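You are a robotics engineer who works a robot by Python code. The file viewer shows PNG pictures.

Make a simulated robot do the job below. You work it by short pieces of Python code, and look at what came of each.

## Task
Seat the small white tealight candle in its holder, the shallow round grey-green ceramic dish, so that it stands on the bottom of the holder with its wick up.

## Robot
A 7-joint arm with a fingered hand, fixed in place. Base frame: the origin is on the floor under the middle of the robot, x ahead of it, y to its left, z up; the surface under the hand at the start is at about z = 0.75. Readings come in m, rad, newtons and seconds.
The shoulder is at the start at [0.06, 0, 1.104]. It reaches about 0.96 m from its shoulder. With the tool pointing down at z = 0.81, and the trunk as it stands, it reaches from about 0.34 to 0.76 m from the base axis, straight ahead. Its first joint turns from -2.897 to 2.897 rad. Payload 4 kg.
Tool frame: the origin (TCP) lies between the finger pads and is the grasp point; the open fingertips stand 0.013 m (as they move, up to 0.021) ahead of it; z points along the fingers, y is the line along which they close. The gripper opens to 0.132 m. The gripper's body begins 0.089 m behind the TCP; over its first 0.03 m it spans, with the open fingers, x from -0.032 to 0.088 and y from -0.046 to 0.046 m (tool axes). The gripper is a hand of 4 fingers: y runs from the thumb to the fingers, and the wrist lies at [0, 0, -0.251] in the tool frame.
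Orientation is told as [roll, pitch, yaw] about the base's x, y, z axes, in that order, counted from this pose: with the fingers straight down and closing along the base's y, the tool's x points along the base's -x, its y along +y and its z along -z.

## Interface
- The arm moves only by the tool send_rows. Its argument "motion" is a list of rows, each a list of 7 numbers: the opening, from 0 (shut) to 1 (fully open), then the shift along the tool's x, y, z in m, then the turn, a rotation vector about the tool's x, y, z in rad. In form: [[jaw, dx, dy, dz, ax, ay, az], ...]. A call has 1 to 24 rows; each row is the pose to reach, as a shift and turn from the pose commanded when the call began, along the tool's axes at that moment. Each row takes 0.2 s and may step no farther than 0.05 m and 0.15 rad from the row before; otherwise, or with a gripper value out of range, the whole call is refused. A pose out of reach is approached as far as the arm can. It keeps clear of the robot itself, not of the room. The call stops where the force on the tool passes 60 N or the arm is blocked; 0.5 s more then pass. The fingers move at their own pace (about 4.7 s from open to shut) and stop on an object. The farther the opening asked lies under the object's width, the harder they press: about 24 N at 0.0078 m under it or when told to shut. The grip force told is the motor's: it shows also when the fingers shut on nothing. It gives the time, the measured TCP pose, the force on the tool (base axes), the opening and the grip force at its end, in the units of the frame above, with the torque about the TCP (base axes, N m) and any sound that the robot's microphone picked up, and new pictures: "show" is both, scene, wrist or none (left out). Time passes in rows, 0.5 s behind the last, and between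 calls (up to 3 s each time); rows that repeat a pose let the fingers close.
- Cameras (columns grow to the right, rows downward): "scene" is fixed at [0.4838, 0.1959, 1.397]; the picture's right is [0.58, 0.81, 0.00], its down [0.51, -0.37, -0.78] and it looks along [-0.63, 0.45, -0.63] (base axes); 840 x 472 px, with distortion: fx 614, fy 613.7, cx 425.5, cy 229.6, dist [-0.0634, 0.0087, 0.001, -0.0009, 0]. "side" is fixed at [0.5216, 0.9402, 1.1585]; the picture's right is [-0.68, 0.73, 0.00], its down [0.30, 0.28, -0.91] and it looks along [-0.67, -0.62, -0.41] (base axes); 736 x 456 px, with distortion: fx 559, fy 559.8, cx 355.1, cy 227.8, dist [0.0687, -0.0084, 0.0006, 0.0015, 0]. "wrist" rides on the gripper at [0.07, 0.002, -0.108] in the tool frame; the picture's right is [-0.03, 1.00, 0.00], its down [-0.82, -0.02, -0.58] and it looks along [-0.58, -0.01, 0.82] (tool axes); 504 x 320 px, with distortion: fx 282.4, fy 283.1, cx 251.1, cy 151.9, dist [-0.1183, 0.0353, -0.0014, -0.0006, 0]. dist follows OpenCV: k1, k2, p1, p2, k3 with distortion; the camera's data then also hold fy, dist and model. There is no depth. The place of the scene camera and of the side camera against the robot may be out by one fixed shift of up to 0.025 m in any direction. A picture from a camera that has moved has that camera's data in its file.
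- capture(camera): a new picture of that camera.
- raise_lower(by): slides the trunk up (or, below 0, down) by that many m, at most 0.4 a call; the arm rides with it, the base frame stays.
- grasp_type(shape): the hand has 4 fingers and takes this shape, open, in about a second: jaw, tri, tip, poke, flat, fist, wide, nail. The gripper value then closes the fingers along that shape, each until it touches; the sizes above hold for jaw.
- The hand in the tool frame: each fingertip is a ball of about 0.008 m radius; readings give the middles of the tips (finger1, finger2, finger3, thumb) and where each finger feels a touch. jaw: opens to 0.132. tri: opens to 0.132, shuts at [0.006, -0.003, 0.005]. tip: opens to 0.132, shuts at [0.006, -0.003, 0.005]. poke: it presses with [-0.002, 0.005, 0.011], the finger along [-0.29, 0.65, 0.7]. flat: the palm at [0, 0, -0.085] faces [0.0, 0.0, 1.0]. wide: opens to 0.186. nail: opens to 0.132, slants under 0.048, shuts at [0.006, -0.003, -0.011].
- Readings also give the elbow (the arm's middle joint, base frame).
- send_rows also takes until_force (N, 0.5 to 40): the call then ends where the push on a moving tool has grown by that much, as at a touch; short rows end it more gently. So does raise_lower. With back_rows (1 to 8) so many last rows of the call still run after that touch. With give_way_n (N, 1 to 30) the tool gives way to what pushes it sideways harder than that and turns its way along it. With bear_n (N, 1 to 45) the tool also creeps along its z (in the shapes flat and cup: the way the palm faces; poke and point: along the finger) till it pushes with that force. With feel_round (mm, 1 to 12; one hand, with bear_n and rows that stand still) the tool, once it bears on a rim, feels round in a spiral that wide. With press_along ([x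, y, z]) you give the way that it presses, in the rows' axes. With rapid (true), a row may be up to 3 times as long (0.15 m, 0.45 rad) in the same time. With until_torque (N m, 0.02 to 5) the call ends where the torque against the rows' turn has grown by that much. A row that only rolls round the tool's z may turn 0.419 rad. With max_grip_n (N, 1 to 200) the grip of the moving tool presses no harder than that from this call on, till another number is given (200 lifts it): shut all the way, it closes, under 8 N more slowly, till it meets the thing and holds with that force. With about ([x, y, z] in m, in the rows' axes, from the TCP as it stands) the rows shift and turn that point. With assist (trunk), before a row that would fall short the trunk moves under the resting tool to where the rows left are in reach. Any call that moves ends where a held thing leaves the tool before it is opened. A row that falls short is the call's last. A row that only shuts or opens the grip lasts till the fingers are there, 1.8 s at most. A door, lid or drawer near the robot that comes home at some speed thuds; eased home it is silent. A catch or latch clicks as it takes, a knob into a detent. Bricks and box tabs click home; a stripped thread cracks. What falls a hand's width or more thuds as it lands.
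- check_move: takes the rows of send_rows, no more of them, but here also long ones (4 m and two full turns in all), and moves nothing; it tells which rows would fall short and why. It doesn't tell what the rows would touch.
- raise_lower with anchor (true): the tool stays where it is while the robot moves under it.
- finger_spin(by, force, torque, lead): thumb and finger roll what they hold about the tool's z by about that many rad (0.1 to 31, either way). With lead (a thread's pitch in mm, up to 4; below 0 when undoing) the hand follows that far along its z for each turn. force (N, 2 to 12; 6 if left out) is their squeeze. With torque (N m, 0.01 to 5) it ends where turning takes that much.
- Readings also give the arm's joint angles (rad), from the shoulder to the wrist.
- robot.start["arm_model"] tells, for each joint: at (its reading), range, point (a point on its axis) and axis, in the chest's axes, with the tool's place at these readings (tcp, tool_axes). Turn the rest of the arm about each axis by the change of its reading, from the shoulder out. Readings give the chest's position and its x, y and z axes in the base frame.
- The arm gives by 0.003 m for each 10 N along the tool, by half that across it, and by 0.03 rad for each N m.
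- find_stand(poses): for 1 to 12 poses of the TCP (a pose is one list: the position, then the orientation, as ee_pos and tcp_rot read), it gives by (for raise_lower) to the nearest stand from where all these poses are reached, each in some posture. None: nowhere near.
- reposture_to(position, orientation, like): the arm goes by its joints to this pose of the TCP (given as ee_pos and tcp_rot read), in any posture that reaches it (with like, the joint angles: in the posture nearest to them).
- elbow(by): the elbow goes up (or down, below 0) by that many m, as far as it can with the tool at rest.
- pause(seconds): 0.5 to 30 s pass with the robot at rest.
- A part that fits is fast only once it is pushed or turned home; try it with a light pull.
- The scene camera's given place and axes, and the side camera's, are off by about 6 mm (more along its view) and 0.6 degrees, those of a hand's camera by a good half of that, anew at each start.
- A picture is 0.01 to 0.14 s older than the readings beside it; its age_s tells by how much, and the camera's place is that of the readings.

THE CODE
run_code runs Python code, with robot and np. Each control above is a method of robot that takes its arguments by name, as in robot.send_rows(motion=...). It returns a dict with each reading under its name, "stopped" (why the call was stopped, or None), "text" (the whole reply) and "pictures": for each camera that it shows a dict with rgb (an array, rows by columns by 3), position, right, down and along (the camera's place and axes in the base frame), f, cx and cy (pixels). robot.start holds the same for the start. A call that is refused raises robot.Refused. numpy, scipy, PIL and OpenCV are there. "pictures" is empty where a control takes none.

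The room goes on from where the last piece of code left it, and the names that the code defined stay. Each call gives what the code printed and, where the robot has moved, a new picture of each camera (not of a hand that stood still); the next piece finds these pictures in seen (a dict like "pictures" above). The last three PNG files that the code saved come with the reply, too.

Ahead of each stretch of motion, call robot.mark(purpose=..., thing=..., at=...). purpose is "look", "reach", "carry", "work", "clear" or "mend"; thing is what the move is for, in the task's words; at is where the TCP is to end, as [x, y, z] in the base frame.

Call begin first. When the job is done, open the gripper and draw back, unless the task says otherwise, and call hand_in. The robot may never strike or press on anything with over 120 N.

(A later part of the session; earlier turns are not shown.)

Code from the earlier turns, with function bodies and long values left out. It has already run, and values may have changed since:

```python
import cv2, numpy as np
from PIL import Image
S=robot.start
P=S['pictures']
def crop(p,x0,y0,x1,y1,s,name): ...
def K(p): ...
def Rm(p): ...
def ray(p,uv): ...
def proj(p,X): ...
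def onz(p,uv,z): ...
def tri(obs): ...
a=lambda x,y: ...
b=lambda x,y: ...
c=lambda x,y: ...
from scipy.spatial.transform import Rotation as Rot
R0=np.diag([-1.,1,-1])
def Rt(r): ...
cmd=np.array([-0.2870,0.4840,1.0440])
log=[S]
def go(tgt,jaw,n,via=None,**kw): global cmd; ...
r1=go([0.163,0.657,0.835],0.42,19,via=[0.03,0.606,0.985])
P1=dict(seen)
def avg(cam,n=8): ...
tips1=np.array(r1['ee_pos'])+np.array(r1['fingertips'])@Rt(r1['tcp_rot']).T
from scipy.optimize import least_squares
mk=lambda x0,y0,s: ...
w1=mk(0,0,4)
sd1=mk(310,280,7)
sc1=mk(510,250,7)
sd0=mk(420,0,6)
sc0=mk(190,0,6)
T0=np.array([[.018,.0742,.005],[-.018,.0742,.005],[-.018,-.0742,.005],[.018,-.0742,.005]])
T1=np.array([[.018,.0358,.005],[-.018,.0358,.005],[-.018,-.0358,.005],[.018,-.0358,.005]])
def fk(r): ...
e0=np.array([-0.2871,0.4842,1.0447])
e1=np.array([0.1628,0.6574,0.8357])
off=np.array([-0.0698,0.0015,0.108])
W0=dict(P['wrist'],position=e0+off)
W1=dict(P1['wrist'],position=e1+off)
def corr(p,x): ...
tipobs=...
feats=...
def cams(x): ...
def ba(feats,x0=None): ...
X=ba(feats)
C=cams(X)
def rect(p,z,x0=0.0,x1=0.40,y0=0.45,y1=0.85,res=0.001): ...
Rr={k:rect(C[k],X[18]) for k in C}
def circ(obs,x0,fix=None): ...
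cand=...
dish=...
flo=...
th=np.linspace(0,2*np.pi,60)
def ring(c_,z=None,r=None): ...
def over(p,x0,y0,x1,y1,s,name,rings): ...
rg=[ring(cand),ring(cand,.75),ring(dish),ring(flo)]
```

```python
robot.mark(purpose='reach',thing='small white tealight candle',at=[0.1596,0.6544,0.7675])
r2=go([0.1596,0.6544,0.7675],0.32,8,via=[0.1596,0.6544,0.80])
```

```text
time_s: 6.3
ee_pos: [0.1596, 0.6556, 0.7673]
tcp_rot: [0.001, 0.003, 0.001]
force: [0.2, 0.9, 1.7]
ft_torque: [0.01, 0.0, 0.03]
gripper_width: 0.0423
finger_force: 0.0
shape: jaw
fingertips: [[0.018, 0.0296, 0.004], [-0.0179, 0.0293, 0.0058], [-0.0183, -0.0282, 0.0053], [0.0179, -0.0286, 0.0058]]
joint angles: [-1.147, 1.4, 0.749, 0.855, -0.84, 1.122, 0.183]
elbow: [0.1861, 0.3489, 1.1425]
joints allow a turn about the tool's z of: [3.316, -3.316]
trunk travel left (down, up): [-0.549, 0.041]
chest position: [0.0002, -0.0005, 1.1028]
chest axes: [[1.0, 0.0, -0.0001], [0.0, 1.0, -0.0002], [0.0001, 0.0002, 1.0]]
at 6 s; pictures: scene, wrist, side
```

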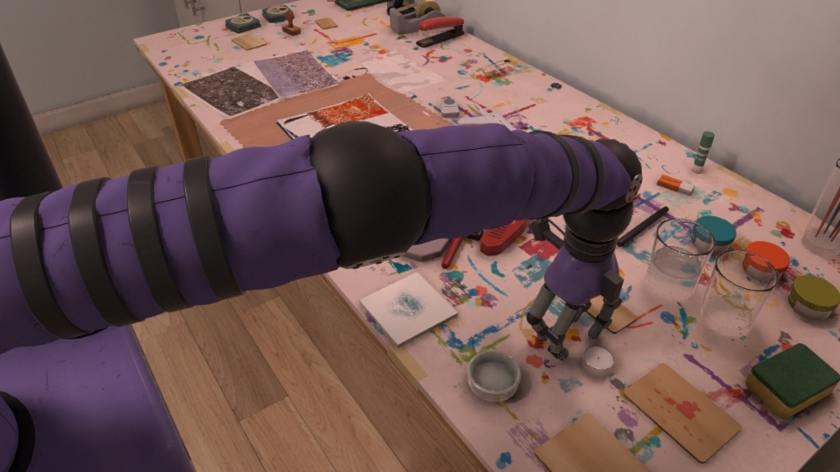

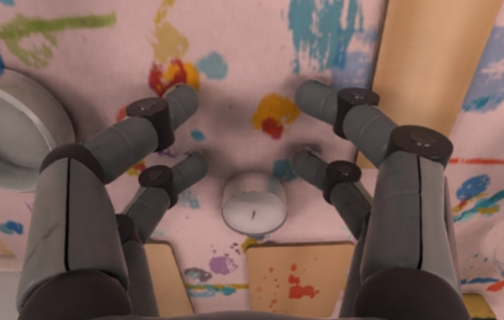

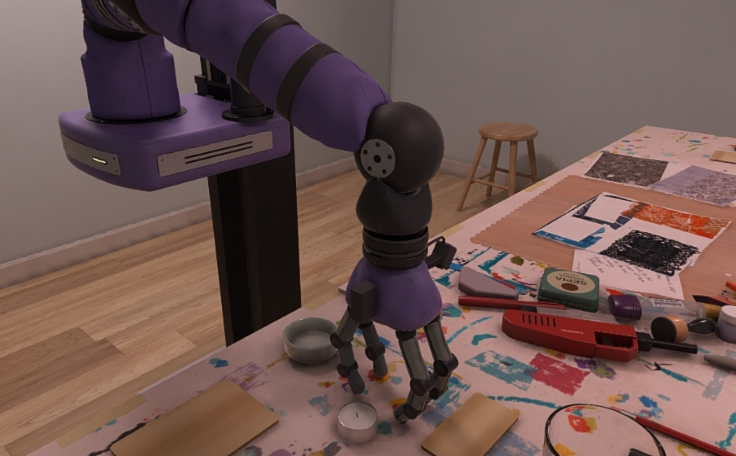

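```python
P2=dict(seen)
r=robot.capture(camera='wrist'); print(r.keys())
Wn=r['pictures']['wrist'] if 'pictures' in r else r
print(np.abs(Wn['rgb'].astype(float)-P2['wrist']['rgb']).mean())
crop(Wn,150,60,360,260,5,'a.png')
crop(P2['side'],270,305,450,455,6,'b.png')
crop(P2['scene'],460,300,640,420,6,'c.png')
print(fk(r2),P2['wrist']['position'])
```

```text
dict_keys(['stopped', 'text', 'taken', 'pictures'])
1.4421606316137565
(array([0.16  , 0.6549, 0.767 ]), array([ 0.001 , -0.0002, -0.0001])) [0.0901 0.6563 0.8765]
at 6 s; pictures: a.png, b.png, c.png
```

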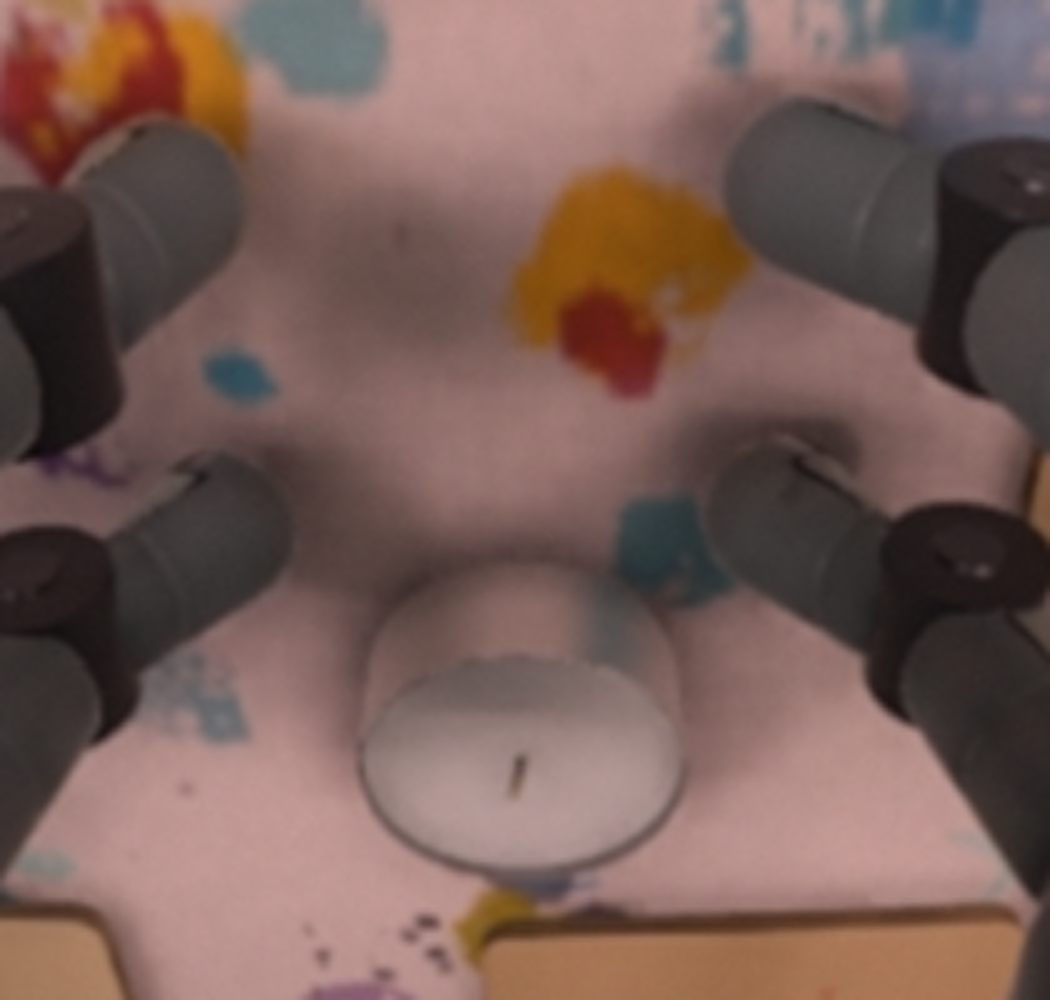

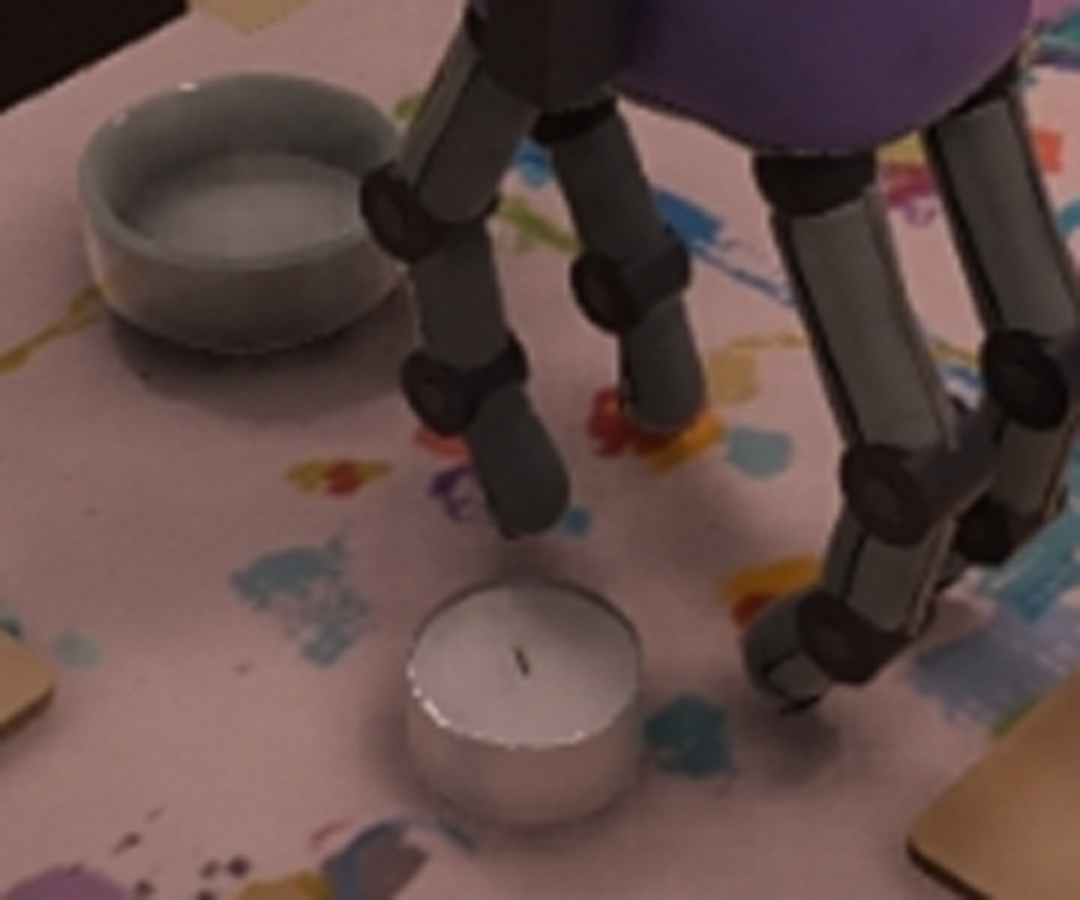

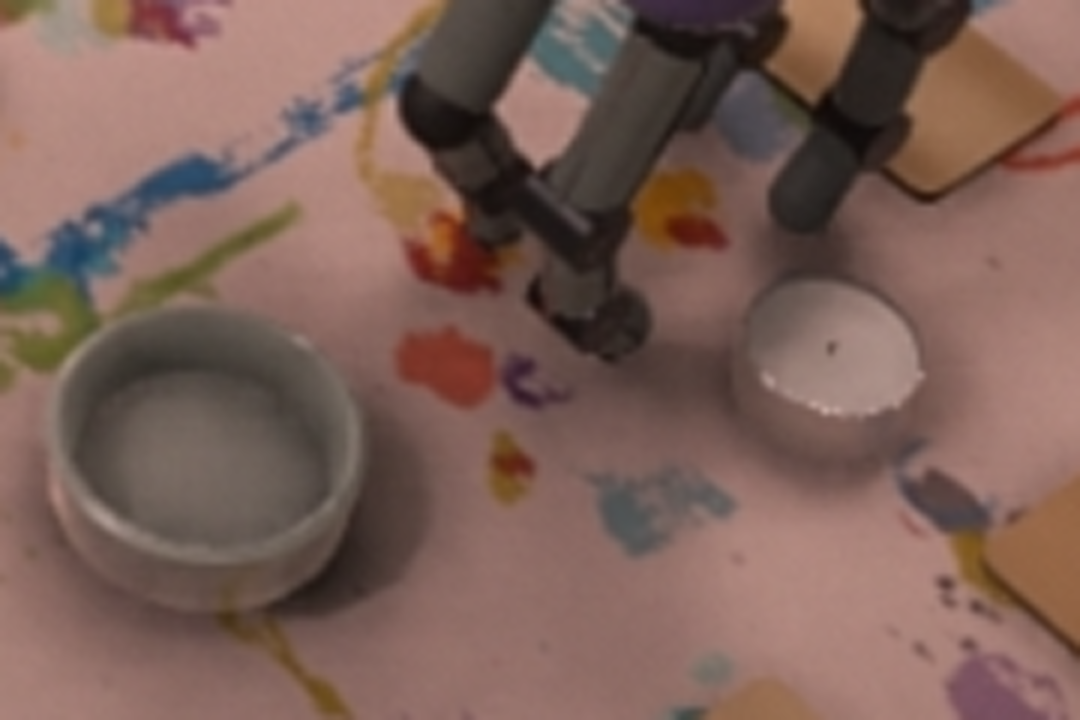

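```python
w2=mk(150,60,5); sc2=mk(460,300,6)
e2=np.array([0.1595,0.6550,0.7680])
C['w2']=corr(dict(P2['wrist'],position=e2+off),X[12:18])
cand2=circ([(C['w2'],[w2(360,762),w2(686,762),w2(522,874),w2(522,654)]),
(C['side'],[b(407,668),b(643,660),b(525,579),b(527,749)]),
(C['scene'],[sc2(742,338),sc2(924,355),sc2(825,277),sc2(842,416)])],[.21,.657,.766,.019])
print(onz(C['w2'],w2(238,377),.75),onz(C['w1'],w1(835,328),.75),onz(C['side'],b(573,520),.75))
print(onz(C['w2'],w2(187,789),.75),onz(C['w1'],w1(794,618),.75),onz(C['side'],b(243,668),.75))
T2=T1.copy();T2[:,1]=np.sign(T2[:,1])*.0291
for k,o_,s in (('w2',[150,60],5),('side',[270,305],6),('scene',[460,300],6)):
    print(k,((proj(C[k],e2+T2@R0.T)-o_+.5)*s-.5).round())
# nail corners
print('nail f2',tri([(C['side'],b(790,713)),(C['w2'],w2(778,437))]))
print('nail f3',tri([(C['side'],b(515,539)),(C['scene'],sc2(610,360))]))
d=R0.T@(np.r_[cand2[:2],.7675]-cmd); print(robot.check_move(motion=[[0.32,*d,0,0,0]])['text'])
```

```text
[0.2115 0.6566 0.7663 0.0189] 0.29060899461531203
[0.1673 0.6273 0.75  ] [0.1668 0.6275 0.75  ] [0.1668 0.6277 0.75  ]
[0.2319 0.611  0.75  ] [0.2312 0.6113 0.75  ] [0.2314 0.6111 0.75  ]
w2 [[812. 190.]
 [781. 513.]
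 [219. 527.]
 [160. 208.]]
side [[918. 539.]
 [787. 649.]
 [525. 486.]
 [658. 388.]]
scene [[685. 100.]
 [802. 198.]
 [615. 319.]
 [499. 214.]]
nail f2 (array([0.1771, 0.6854, 0.7501]), [0.0005, 0.0005])
nail f3 (array([0.1792, 0.6249, 0.7518]), [0.0002, 0.0002])
every row is in reach
fingertips at the last pose, as now bent (base frame): [[0.194, 0.686, 0.763], [0.23, 0.686, 0.763], [0.23, 0.628, 0.763], [0.194, 0.628, 0.763]]
at 6 s; pictures: scene, wrist, side
```

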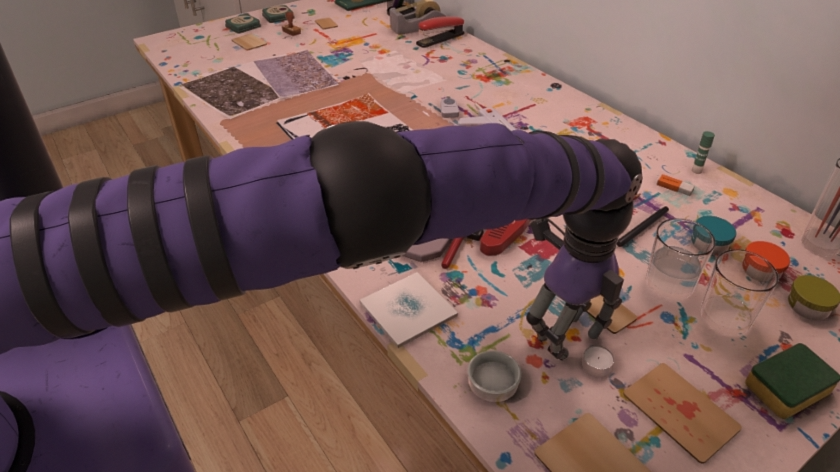

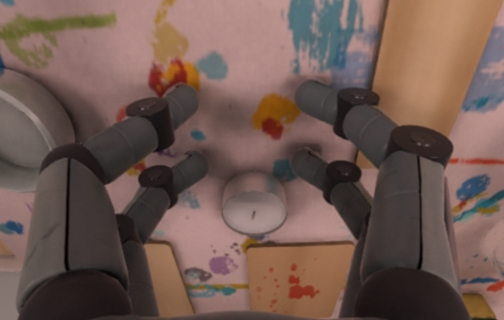

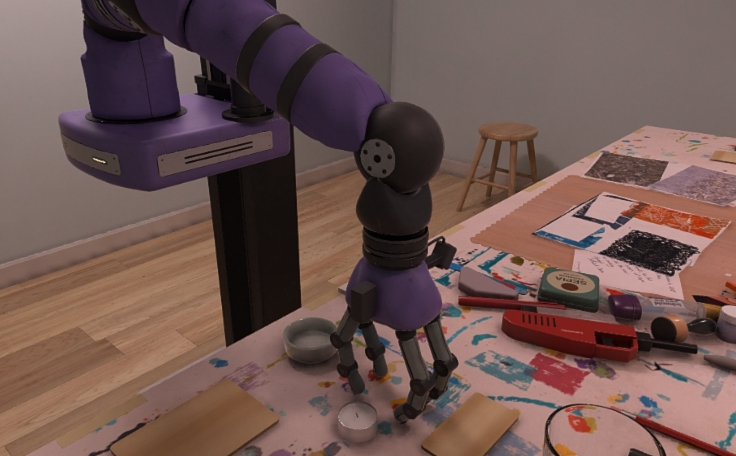

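```python
robot.mark(purpose='mend',thing='small white tealight candle',at=[0.2115,0.6560,0.7675])
r3=go([0.2115,0.6560,0.7675],0.42,8,via=[0.185,0.6560,0.777])
crop(r3['pictures']['wrist'] if r3['pictures'] else robot.capture(camera='wrist')['pictures']['wrist'],150,60,360,260,5,'a.png')
```

```text
time_s: 8.4
ee_pos: [0.212, 0.6563, 0.7682]
tcp_rot: [0.001, 0.003, 0.001]
force: [0.5, 0.2, 0.0]
ft_torque: [0.02, 0.02, -0.03]
gripper_width: 0.0555
finger_force: 0.1
shape: jaw
fingertips: [[0.0177, 0.0363, 0.0053], [-0.0185, 0.0364, 0.0047], [-0.018, -0.036, 0.0043], [0.0178, -0.0364, 0.0049]]
joint angles: [-1.105, 1.431, 0.745, 0.754, -0.82, 1.162, 0.065]
elbow: [0.2048, 0.3424, 1.1262]
joints allow a turn about the tool's z of: [3.142, -3.142]
trunk travel left (down, up): [-0.549, 0.041]
chest position: [0.0002, -0.0006, 1.1028]
chest axes: [[1.0, 0.0, -0.0001], [0.0, 1.0, -0.0002], [0.0001, 0.0002, 1.0]]
at 8 s; pictures: scene, wrist, side, a.png
```

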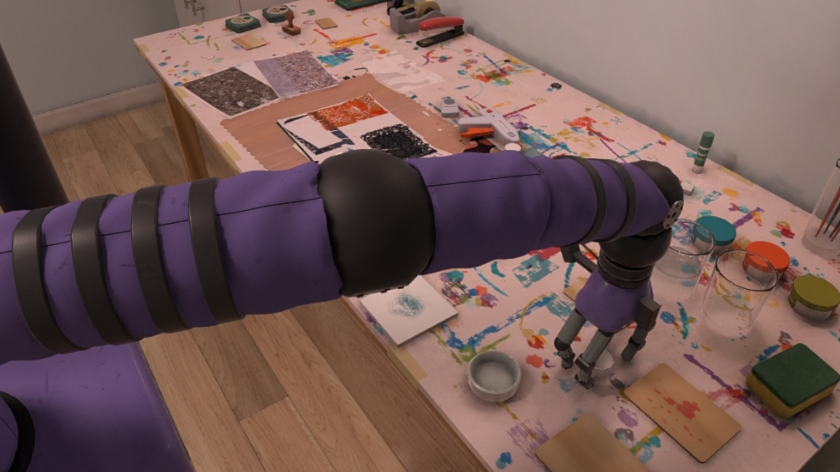

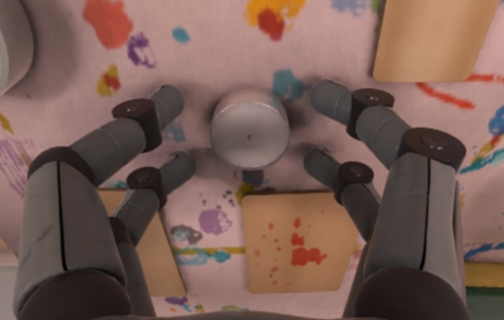

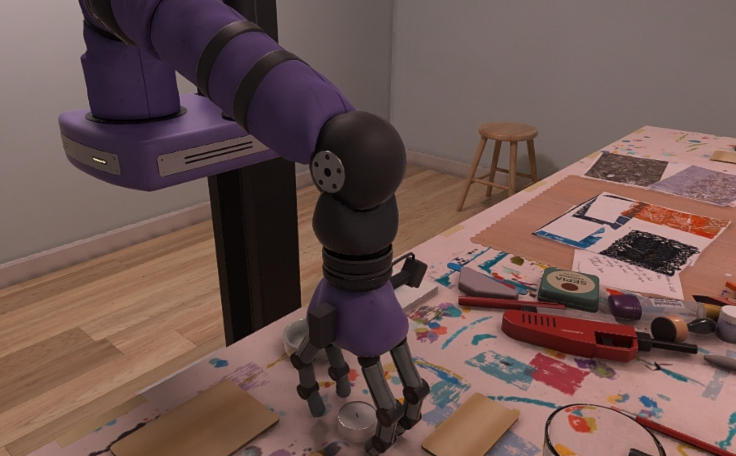

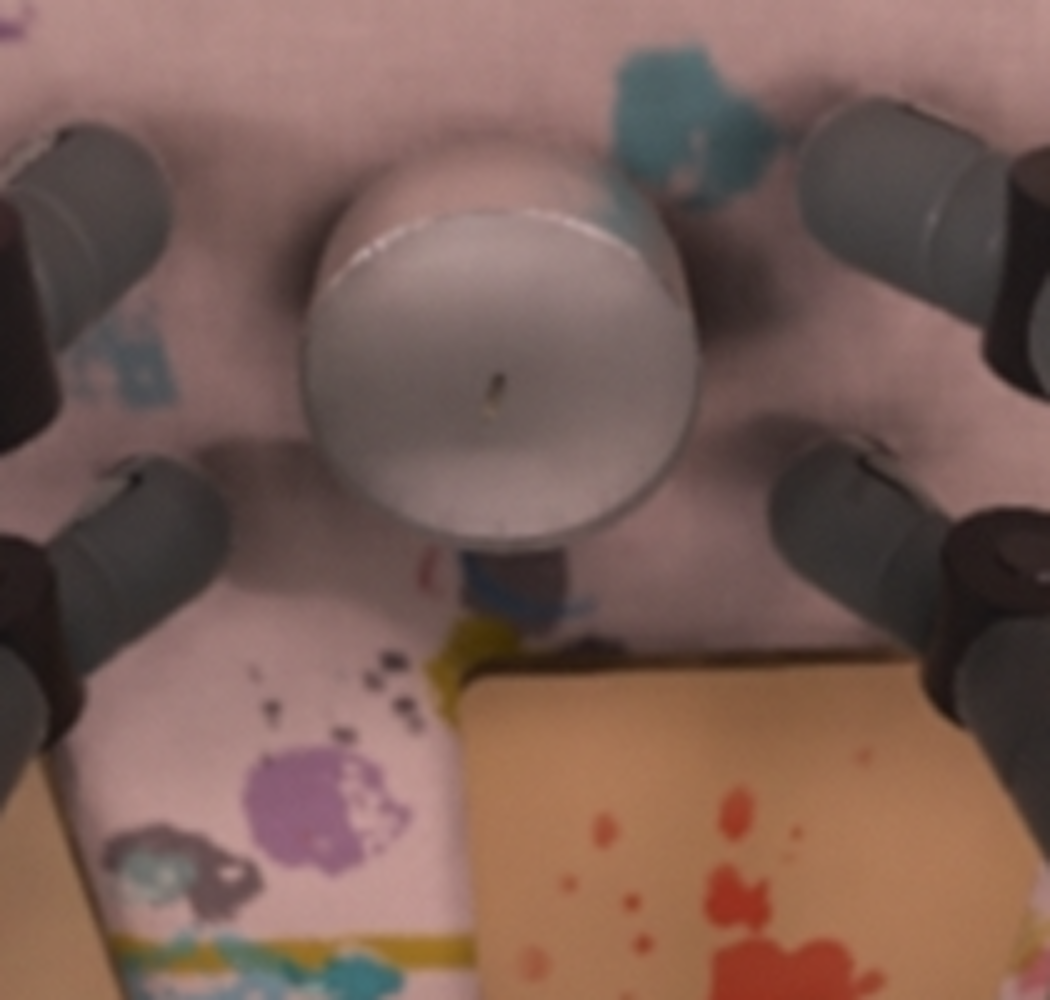

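```python
P3=dict(seen)
robot.mark(purpose='reach',thing='small white tealight candle',at=[0.2115,0.6560,0.7675])
r4=robot.send_rows(motion=[[0,0,0,0,0,0,0]],max_grip_n=8,show='wrist'); print(r4['text'])
crop(r4['pictures']['wrist'],150,60,360,260,5,'a.png')
```

```text
time_s: 10.7
ee_pos: [0.212, 0.6563, 0.7681]
tcp_rot: [0.001, 0.003, 0.001]
force: [0.3, 0.3, -0.7]
mean force: [-0.2, -0.01, 0.0]
ft_torque: [0.01, 0.0, -0.01]
gripper_width: 0.0187
finger_force: 8.3
shape: jaw
fingertips: [[0.0181, 0.0152, 0.0035], [-0.0181, 0.0153, 0.0046], [-0.0179, -0.0156, 0.004], [0.0189, -0.0149, 0.005]]
touch: [[0.0145, 0.012, 0.0044], [-0.0151, 0.0119, 0.004], [-0.0148, -0.0112, 0.0037], [0.0152, -0.0109, 0.0051]]
joint angles: [-1.105, 1.433, 0.745, 0.754, -0.82, 1.162, 0.063]
elbow: [0.2048, 0.3424, 1.1262]
joints allow a turn about the tool's z of: [3.142, -3.142]
trunk travel left (down, up): [-0.549, 0.041]
chest position: [0.0002, -0.0006, 1.1028]
chest axes: [[1.0, 0.0, -0.0001], [0.0, 1.0, -0.0002], [0.0001, 0.0002, 1.0]]
at 11 s; pictures: scene, wrist, side, a.png
```

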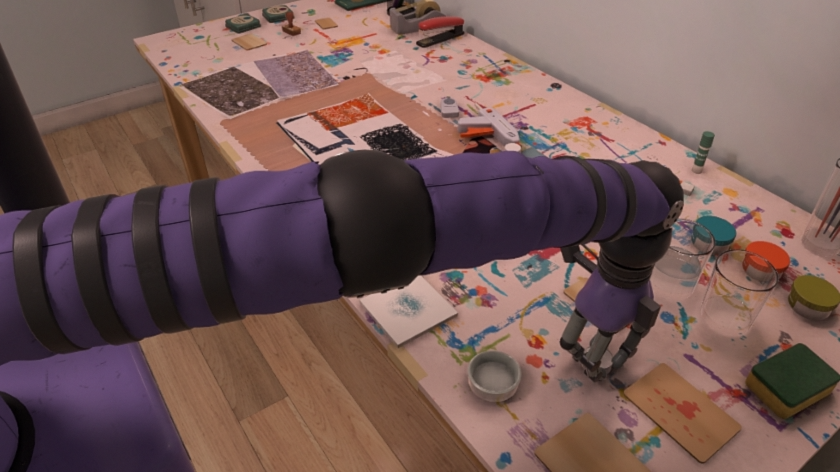

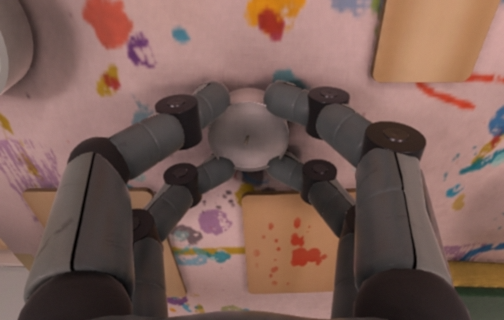

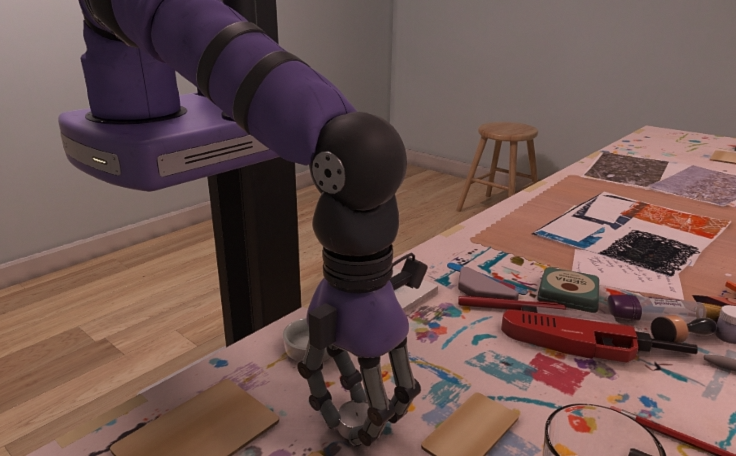

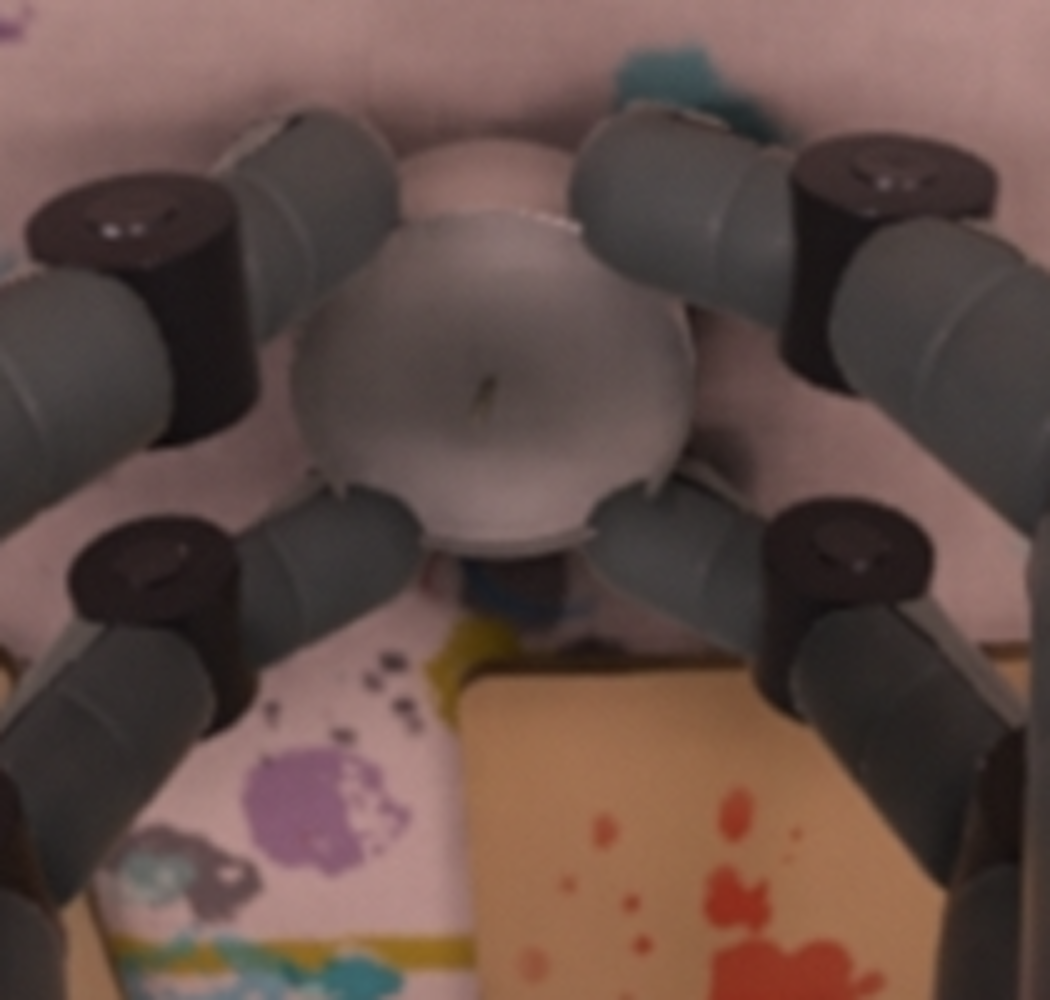

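```python
def arc(p1,p2,tgt,jaw,n,**kw):
    global cmd
    p1,p2,tgt=map(lambda v:np.array(v,float),(p1,p2,tgt)); rows=[]
    for i in range(1,n+1):
        t=i/n; s=t*t*(3-2*t)
        p=(1-s)**3*cmd+3*s*(1-s)**2*p1+3*s*s*(1-s)*p2+s**3*tgt
        rows.append([float(jaw(t) if callable(jaw) else jaw),*map(float,R0.T@(p-cmd)),0,0,0])
    r=robot.send_rows(motion=rows,**kw)
    cmd=tgt if r['stopped'] is None else np.array(r['ee_pos'])
    log.append(r); print(r['text']); return r
robot.mark(purpose='carry',thing='small white tealight candle',at=[0.1535,0.5303,0.803])
r5=arc([0.2115,0.656,0.825],[0.1535,0.5303,0.845],[0.1535,0.5303,0.803],0,13,show='wrist')
crop(r5['pictures']['wrist'],150,20,360,220,5,'a.png')
```

```text
time_s: 13.8
ee_pos: [0.1546, 0.5299, 0.8028]
tcp_rot: [0.001, 0.003, 0.001]
force: [0.7, 0.6, -0.6]
ft_torque: [0.0, 0.03, 0.0]
gripper_width: 0.0175
finger_force: 7.6
shape: jaw
fingertips: [[0.0179, 0.016, 0.0048], [-0.0181, 0.0153, 0.0046], [-0.0182, -0.0166, 0.0049], [0.0189, -0.0149, 0.005]]
touch: [[0.0148, 0.0115, 0.0052], [-0.015, 0.0115, 0.0045], [-0.0151, -0.0122, 0.0051], [0.0151, -0.0104, 0.0054]]
joint angles: [-0.915, 1.072, 0.74, 1.606, -0.915, 0.843, 0.468]
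elbow: [0.2452, 0.282, 1.2546]
joints allow a turn about the tool's z of: [3.665, -3.665]
trunk travel left (down, up): [-0.549, 0.041]
chest position: [0.0002, -0.0006, 1.1028]
chest axes: [[1.0, 0.0, -0.0001], [0.0, 1.0, -0.0002], [0.0001, 0.0002, 1.0]]
at 14 s; pictures: scene, wrist, side, a.png
```

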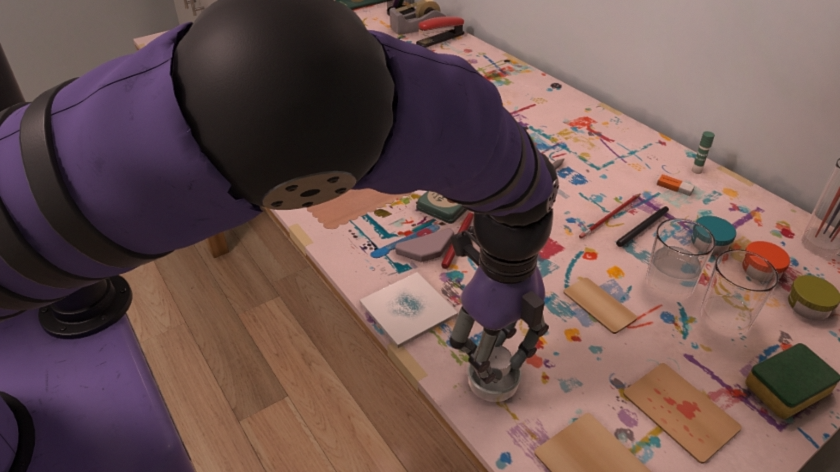

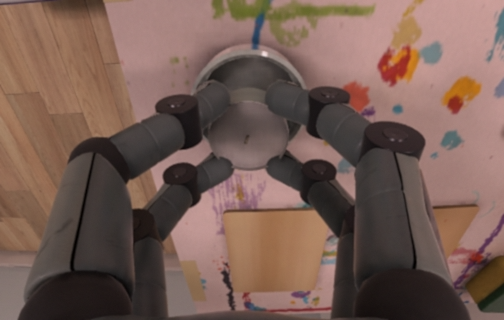

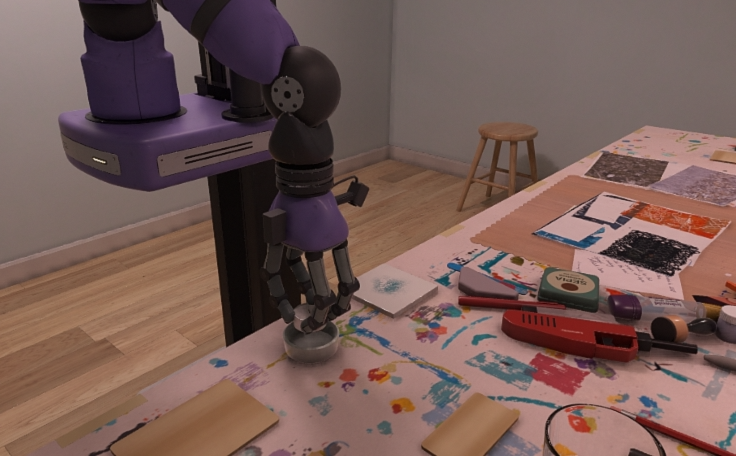

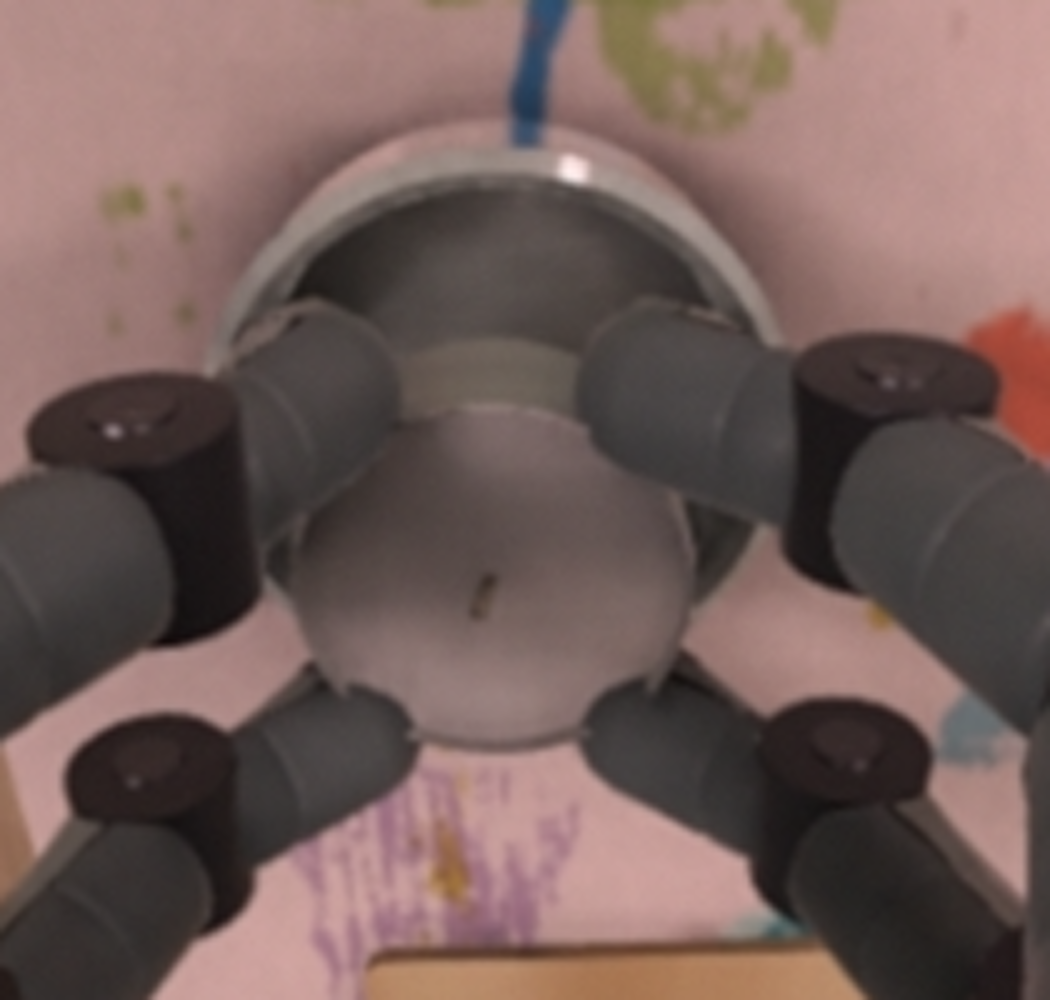

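```python
P5=dict(seen)
print(fk(r5),P5['wrist']['position']-off)
e5=np.array([0.1540,0.5304,0.8032])
C['w5']=corr(dict(P5['wrist'],position=e5+off),X[12:18])
sd5=corr(P5['side'],X[6:12]); sc5=corr(P5['scene'],X[0:6])
held=np.r_[e5[:2],e5[2]-.0015,.019]
rg=[ring(dish),ring(held),ring(held,held[2]-.0165)]
over(C['w5'],150,20,360,220,5,'a.png',rg);over(sd5,265,280,365,375,10,'b.png',rg);over(sc5,445,320,545,415,10,'c.png',rg)
```

```text
(array([0.1541, 0.5296, 0.8016]), array([0.0003, 0.0003, 0.0009])) [0.1539 0.529  0.8017]
at 14 s; pictures: a.png, b.png, c.png
```

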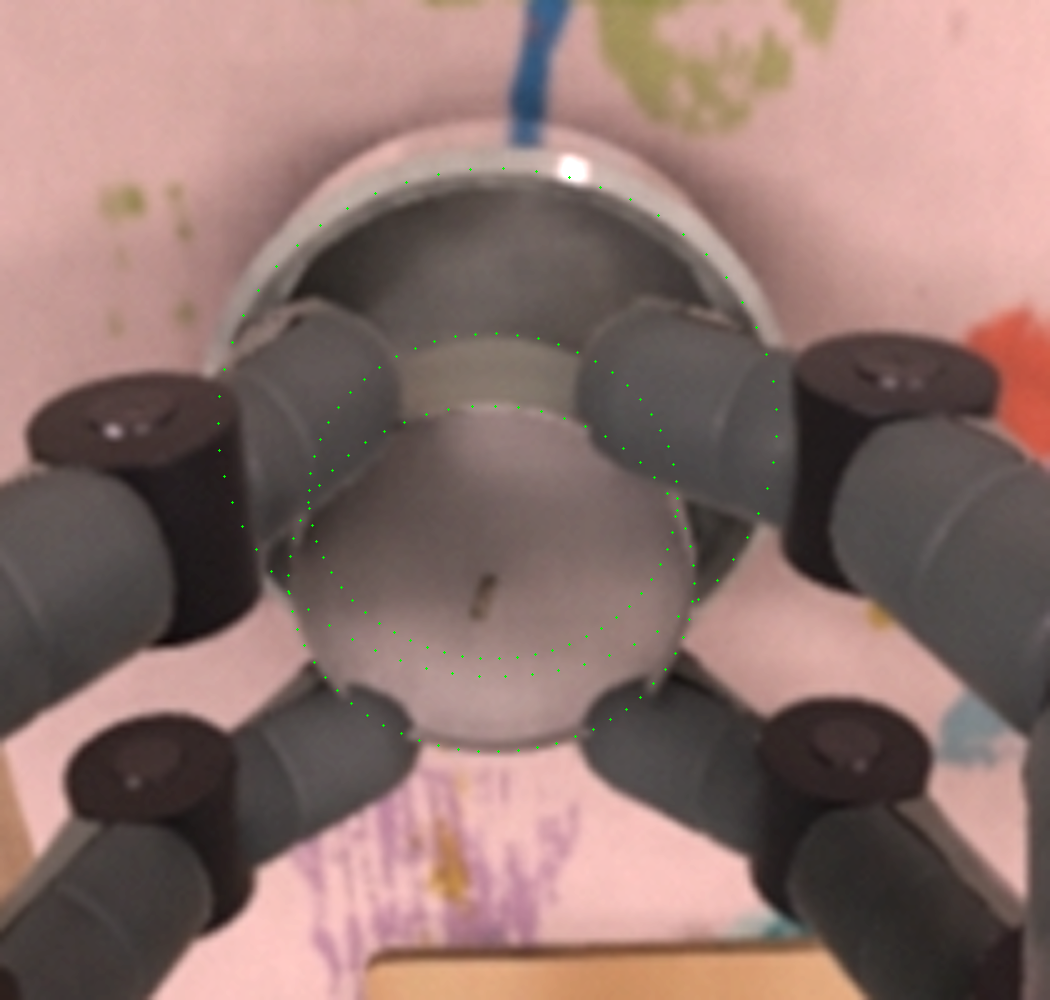

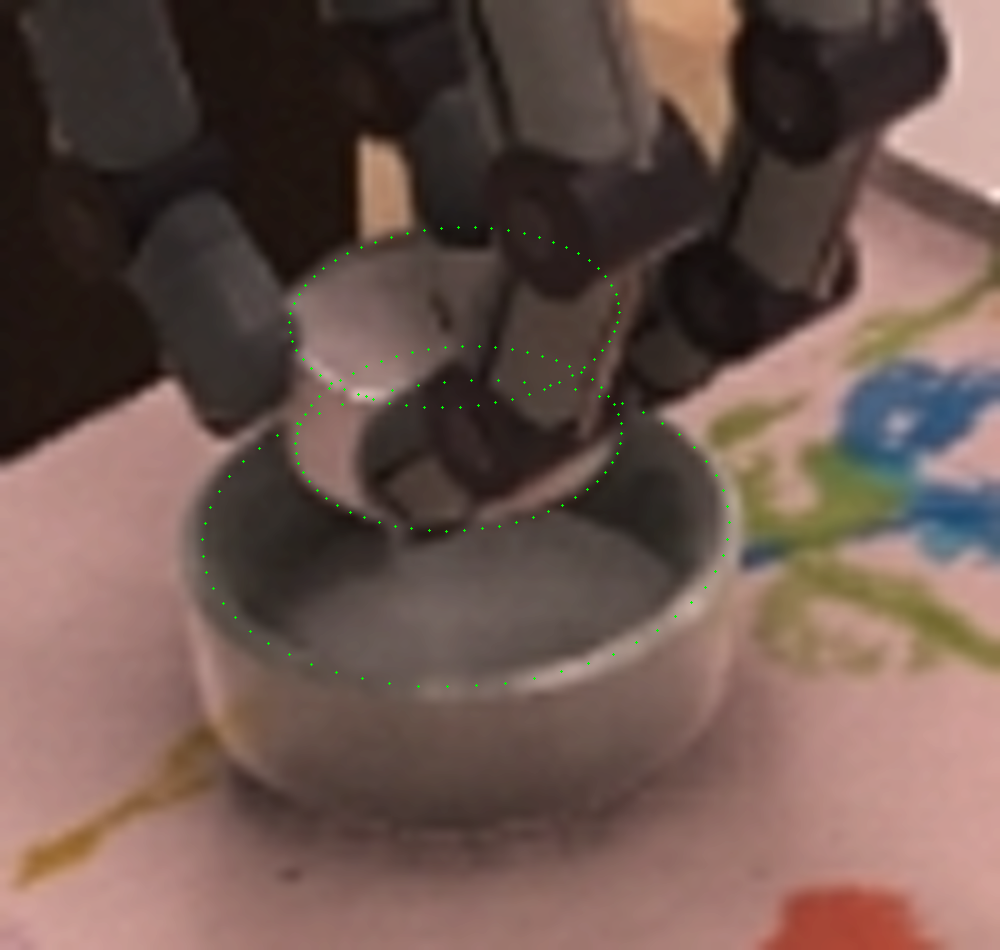

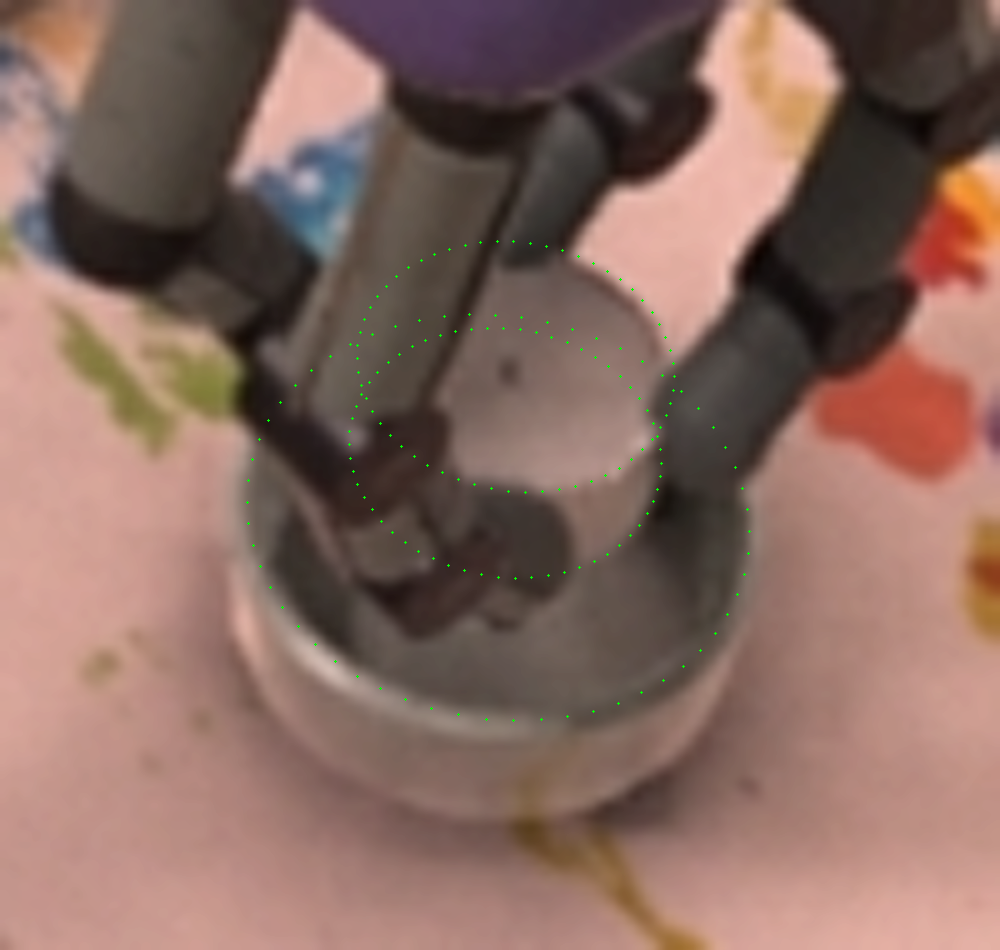

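```python
robot.mark(purpose='carry',thing='small white tealight candle',at=[0.1530,0.5307,0.786])
r6=go([0.1530,0.5307,0.786],0,7,until_force=2.5)
for cam,box,nm in (('wrist',(150,40,360,240,5),'a.png'),('side',(265,280,365,375,10),'b.png'),('scene',(445,320,545,415,10),'c.png')):
    over(robot.capture(camera=cam)['pictures'][cam],*box,nm,[])
```

```text
time_s: 15.7
ee_pos: [0.1528, 0.5298, 0.7866]
tcp_rot: [0.001, 0.003, 0.001]
force: [0.1, -0.4, -0.1]
ft_torque: [-0.02, 0.01, 0.02]
gripper_width: 0.0175
finger_force: 7.6
shape: jaw
fingertips: [[0.0179, 0.016, 0.0048], [-0.0181, 0.0153, 0.0046], [-0.0182, -0.0166, 0.0049], [0.0189, -0.0149, 0.005]]
touch: [[0.0147, 0.012, 0.0044], [-0.0153, 0.0122, 0.0058], [-0.0149, -0.0116, 0.0051], [0.0153, -0.0117, 0.0046]]
joint angles: [-0.93, 1.1, 0.719, 1.597, -0.929, 0.82, 0.478]
elbow: [0.2437, 0.2883, 1.2458]
joints allow a turn about the tool's z of: [3.84, -3.665]
trunk travel left (down, up): [-0.549, 0.041]
chest position: [0.0002, -0.0006, 1.1028]
chest axes: [[1.0, 0.0, -0.0001], [0.0, 1.0, -0.0002], [0.0001, 0.0002, 1.0]]
at 16 s; pictures: scene, wrist, side, a.png, b.png, c.png
```

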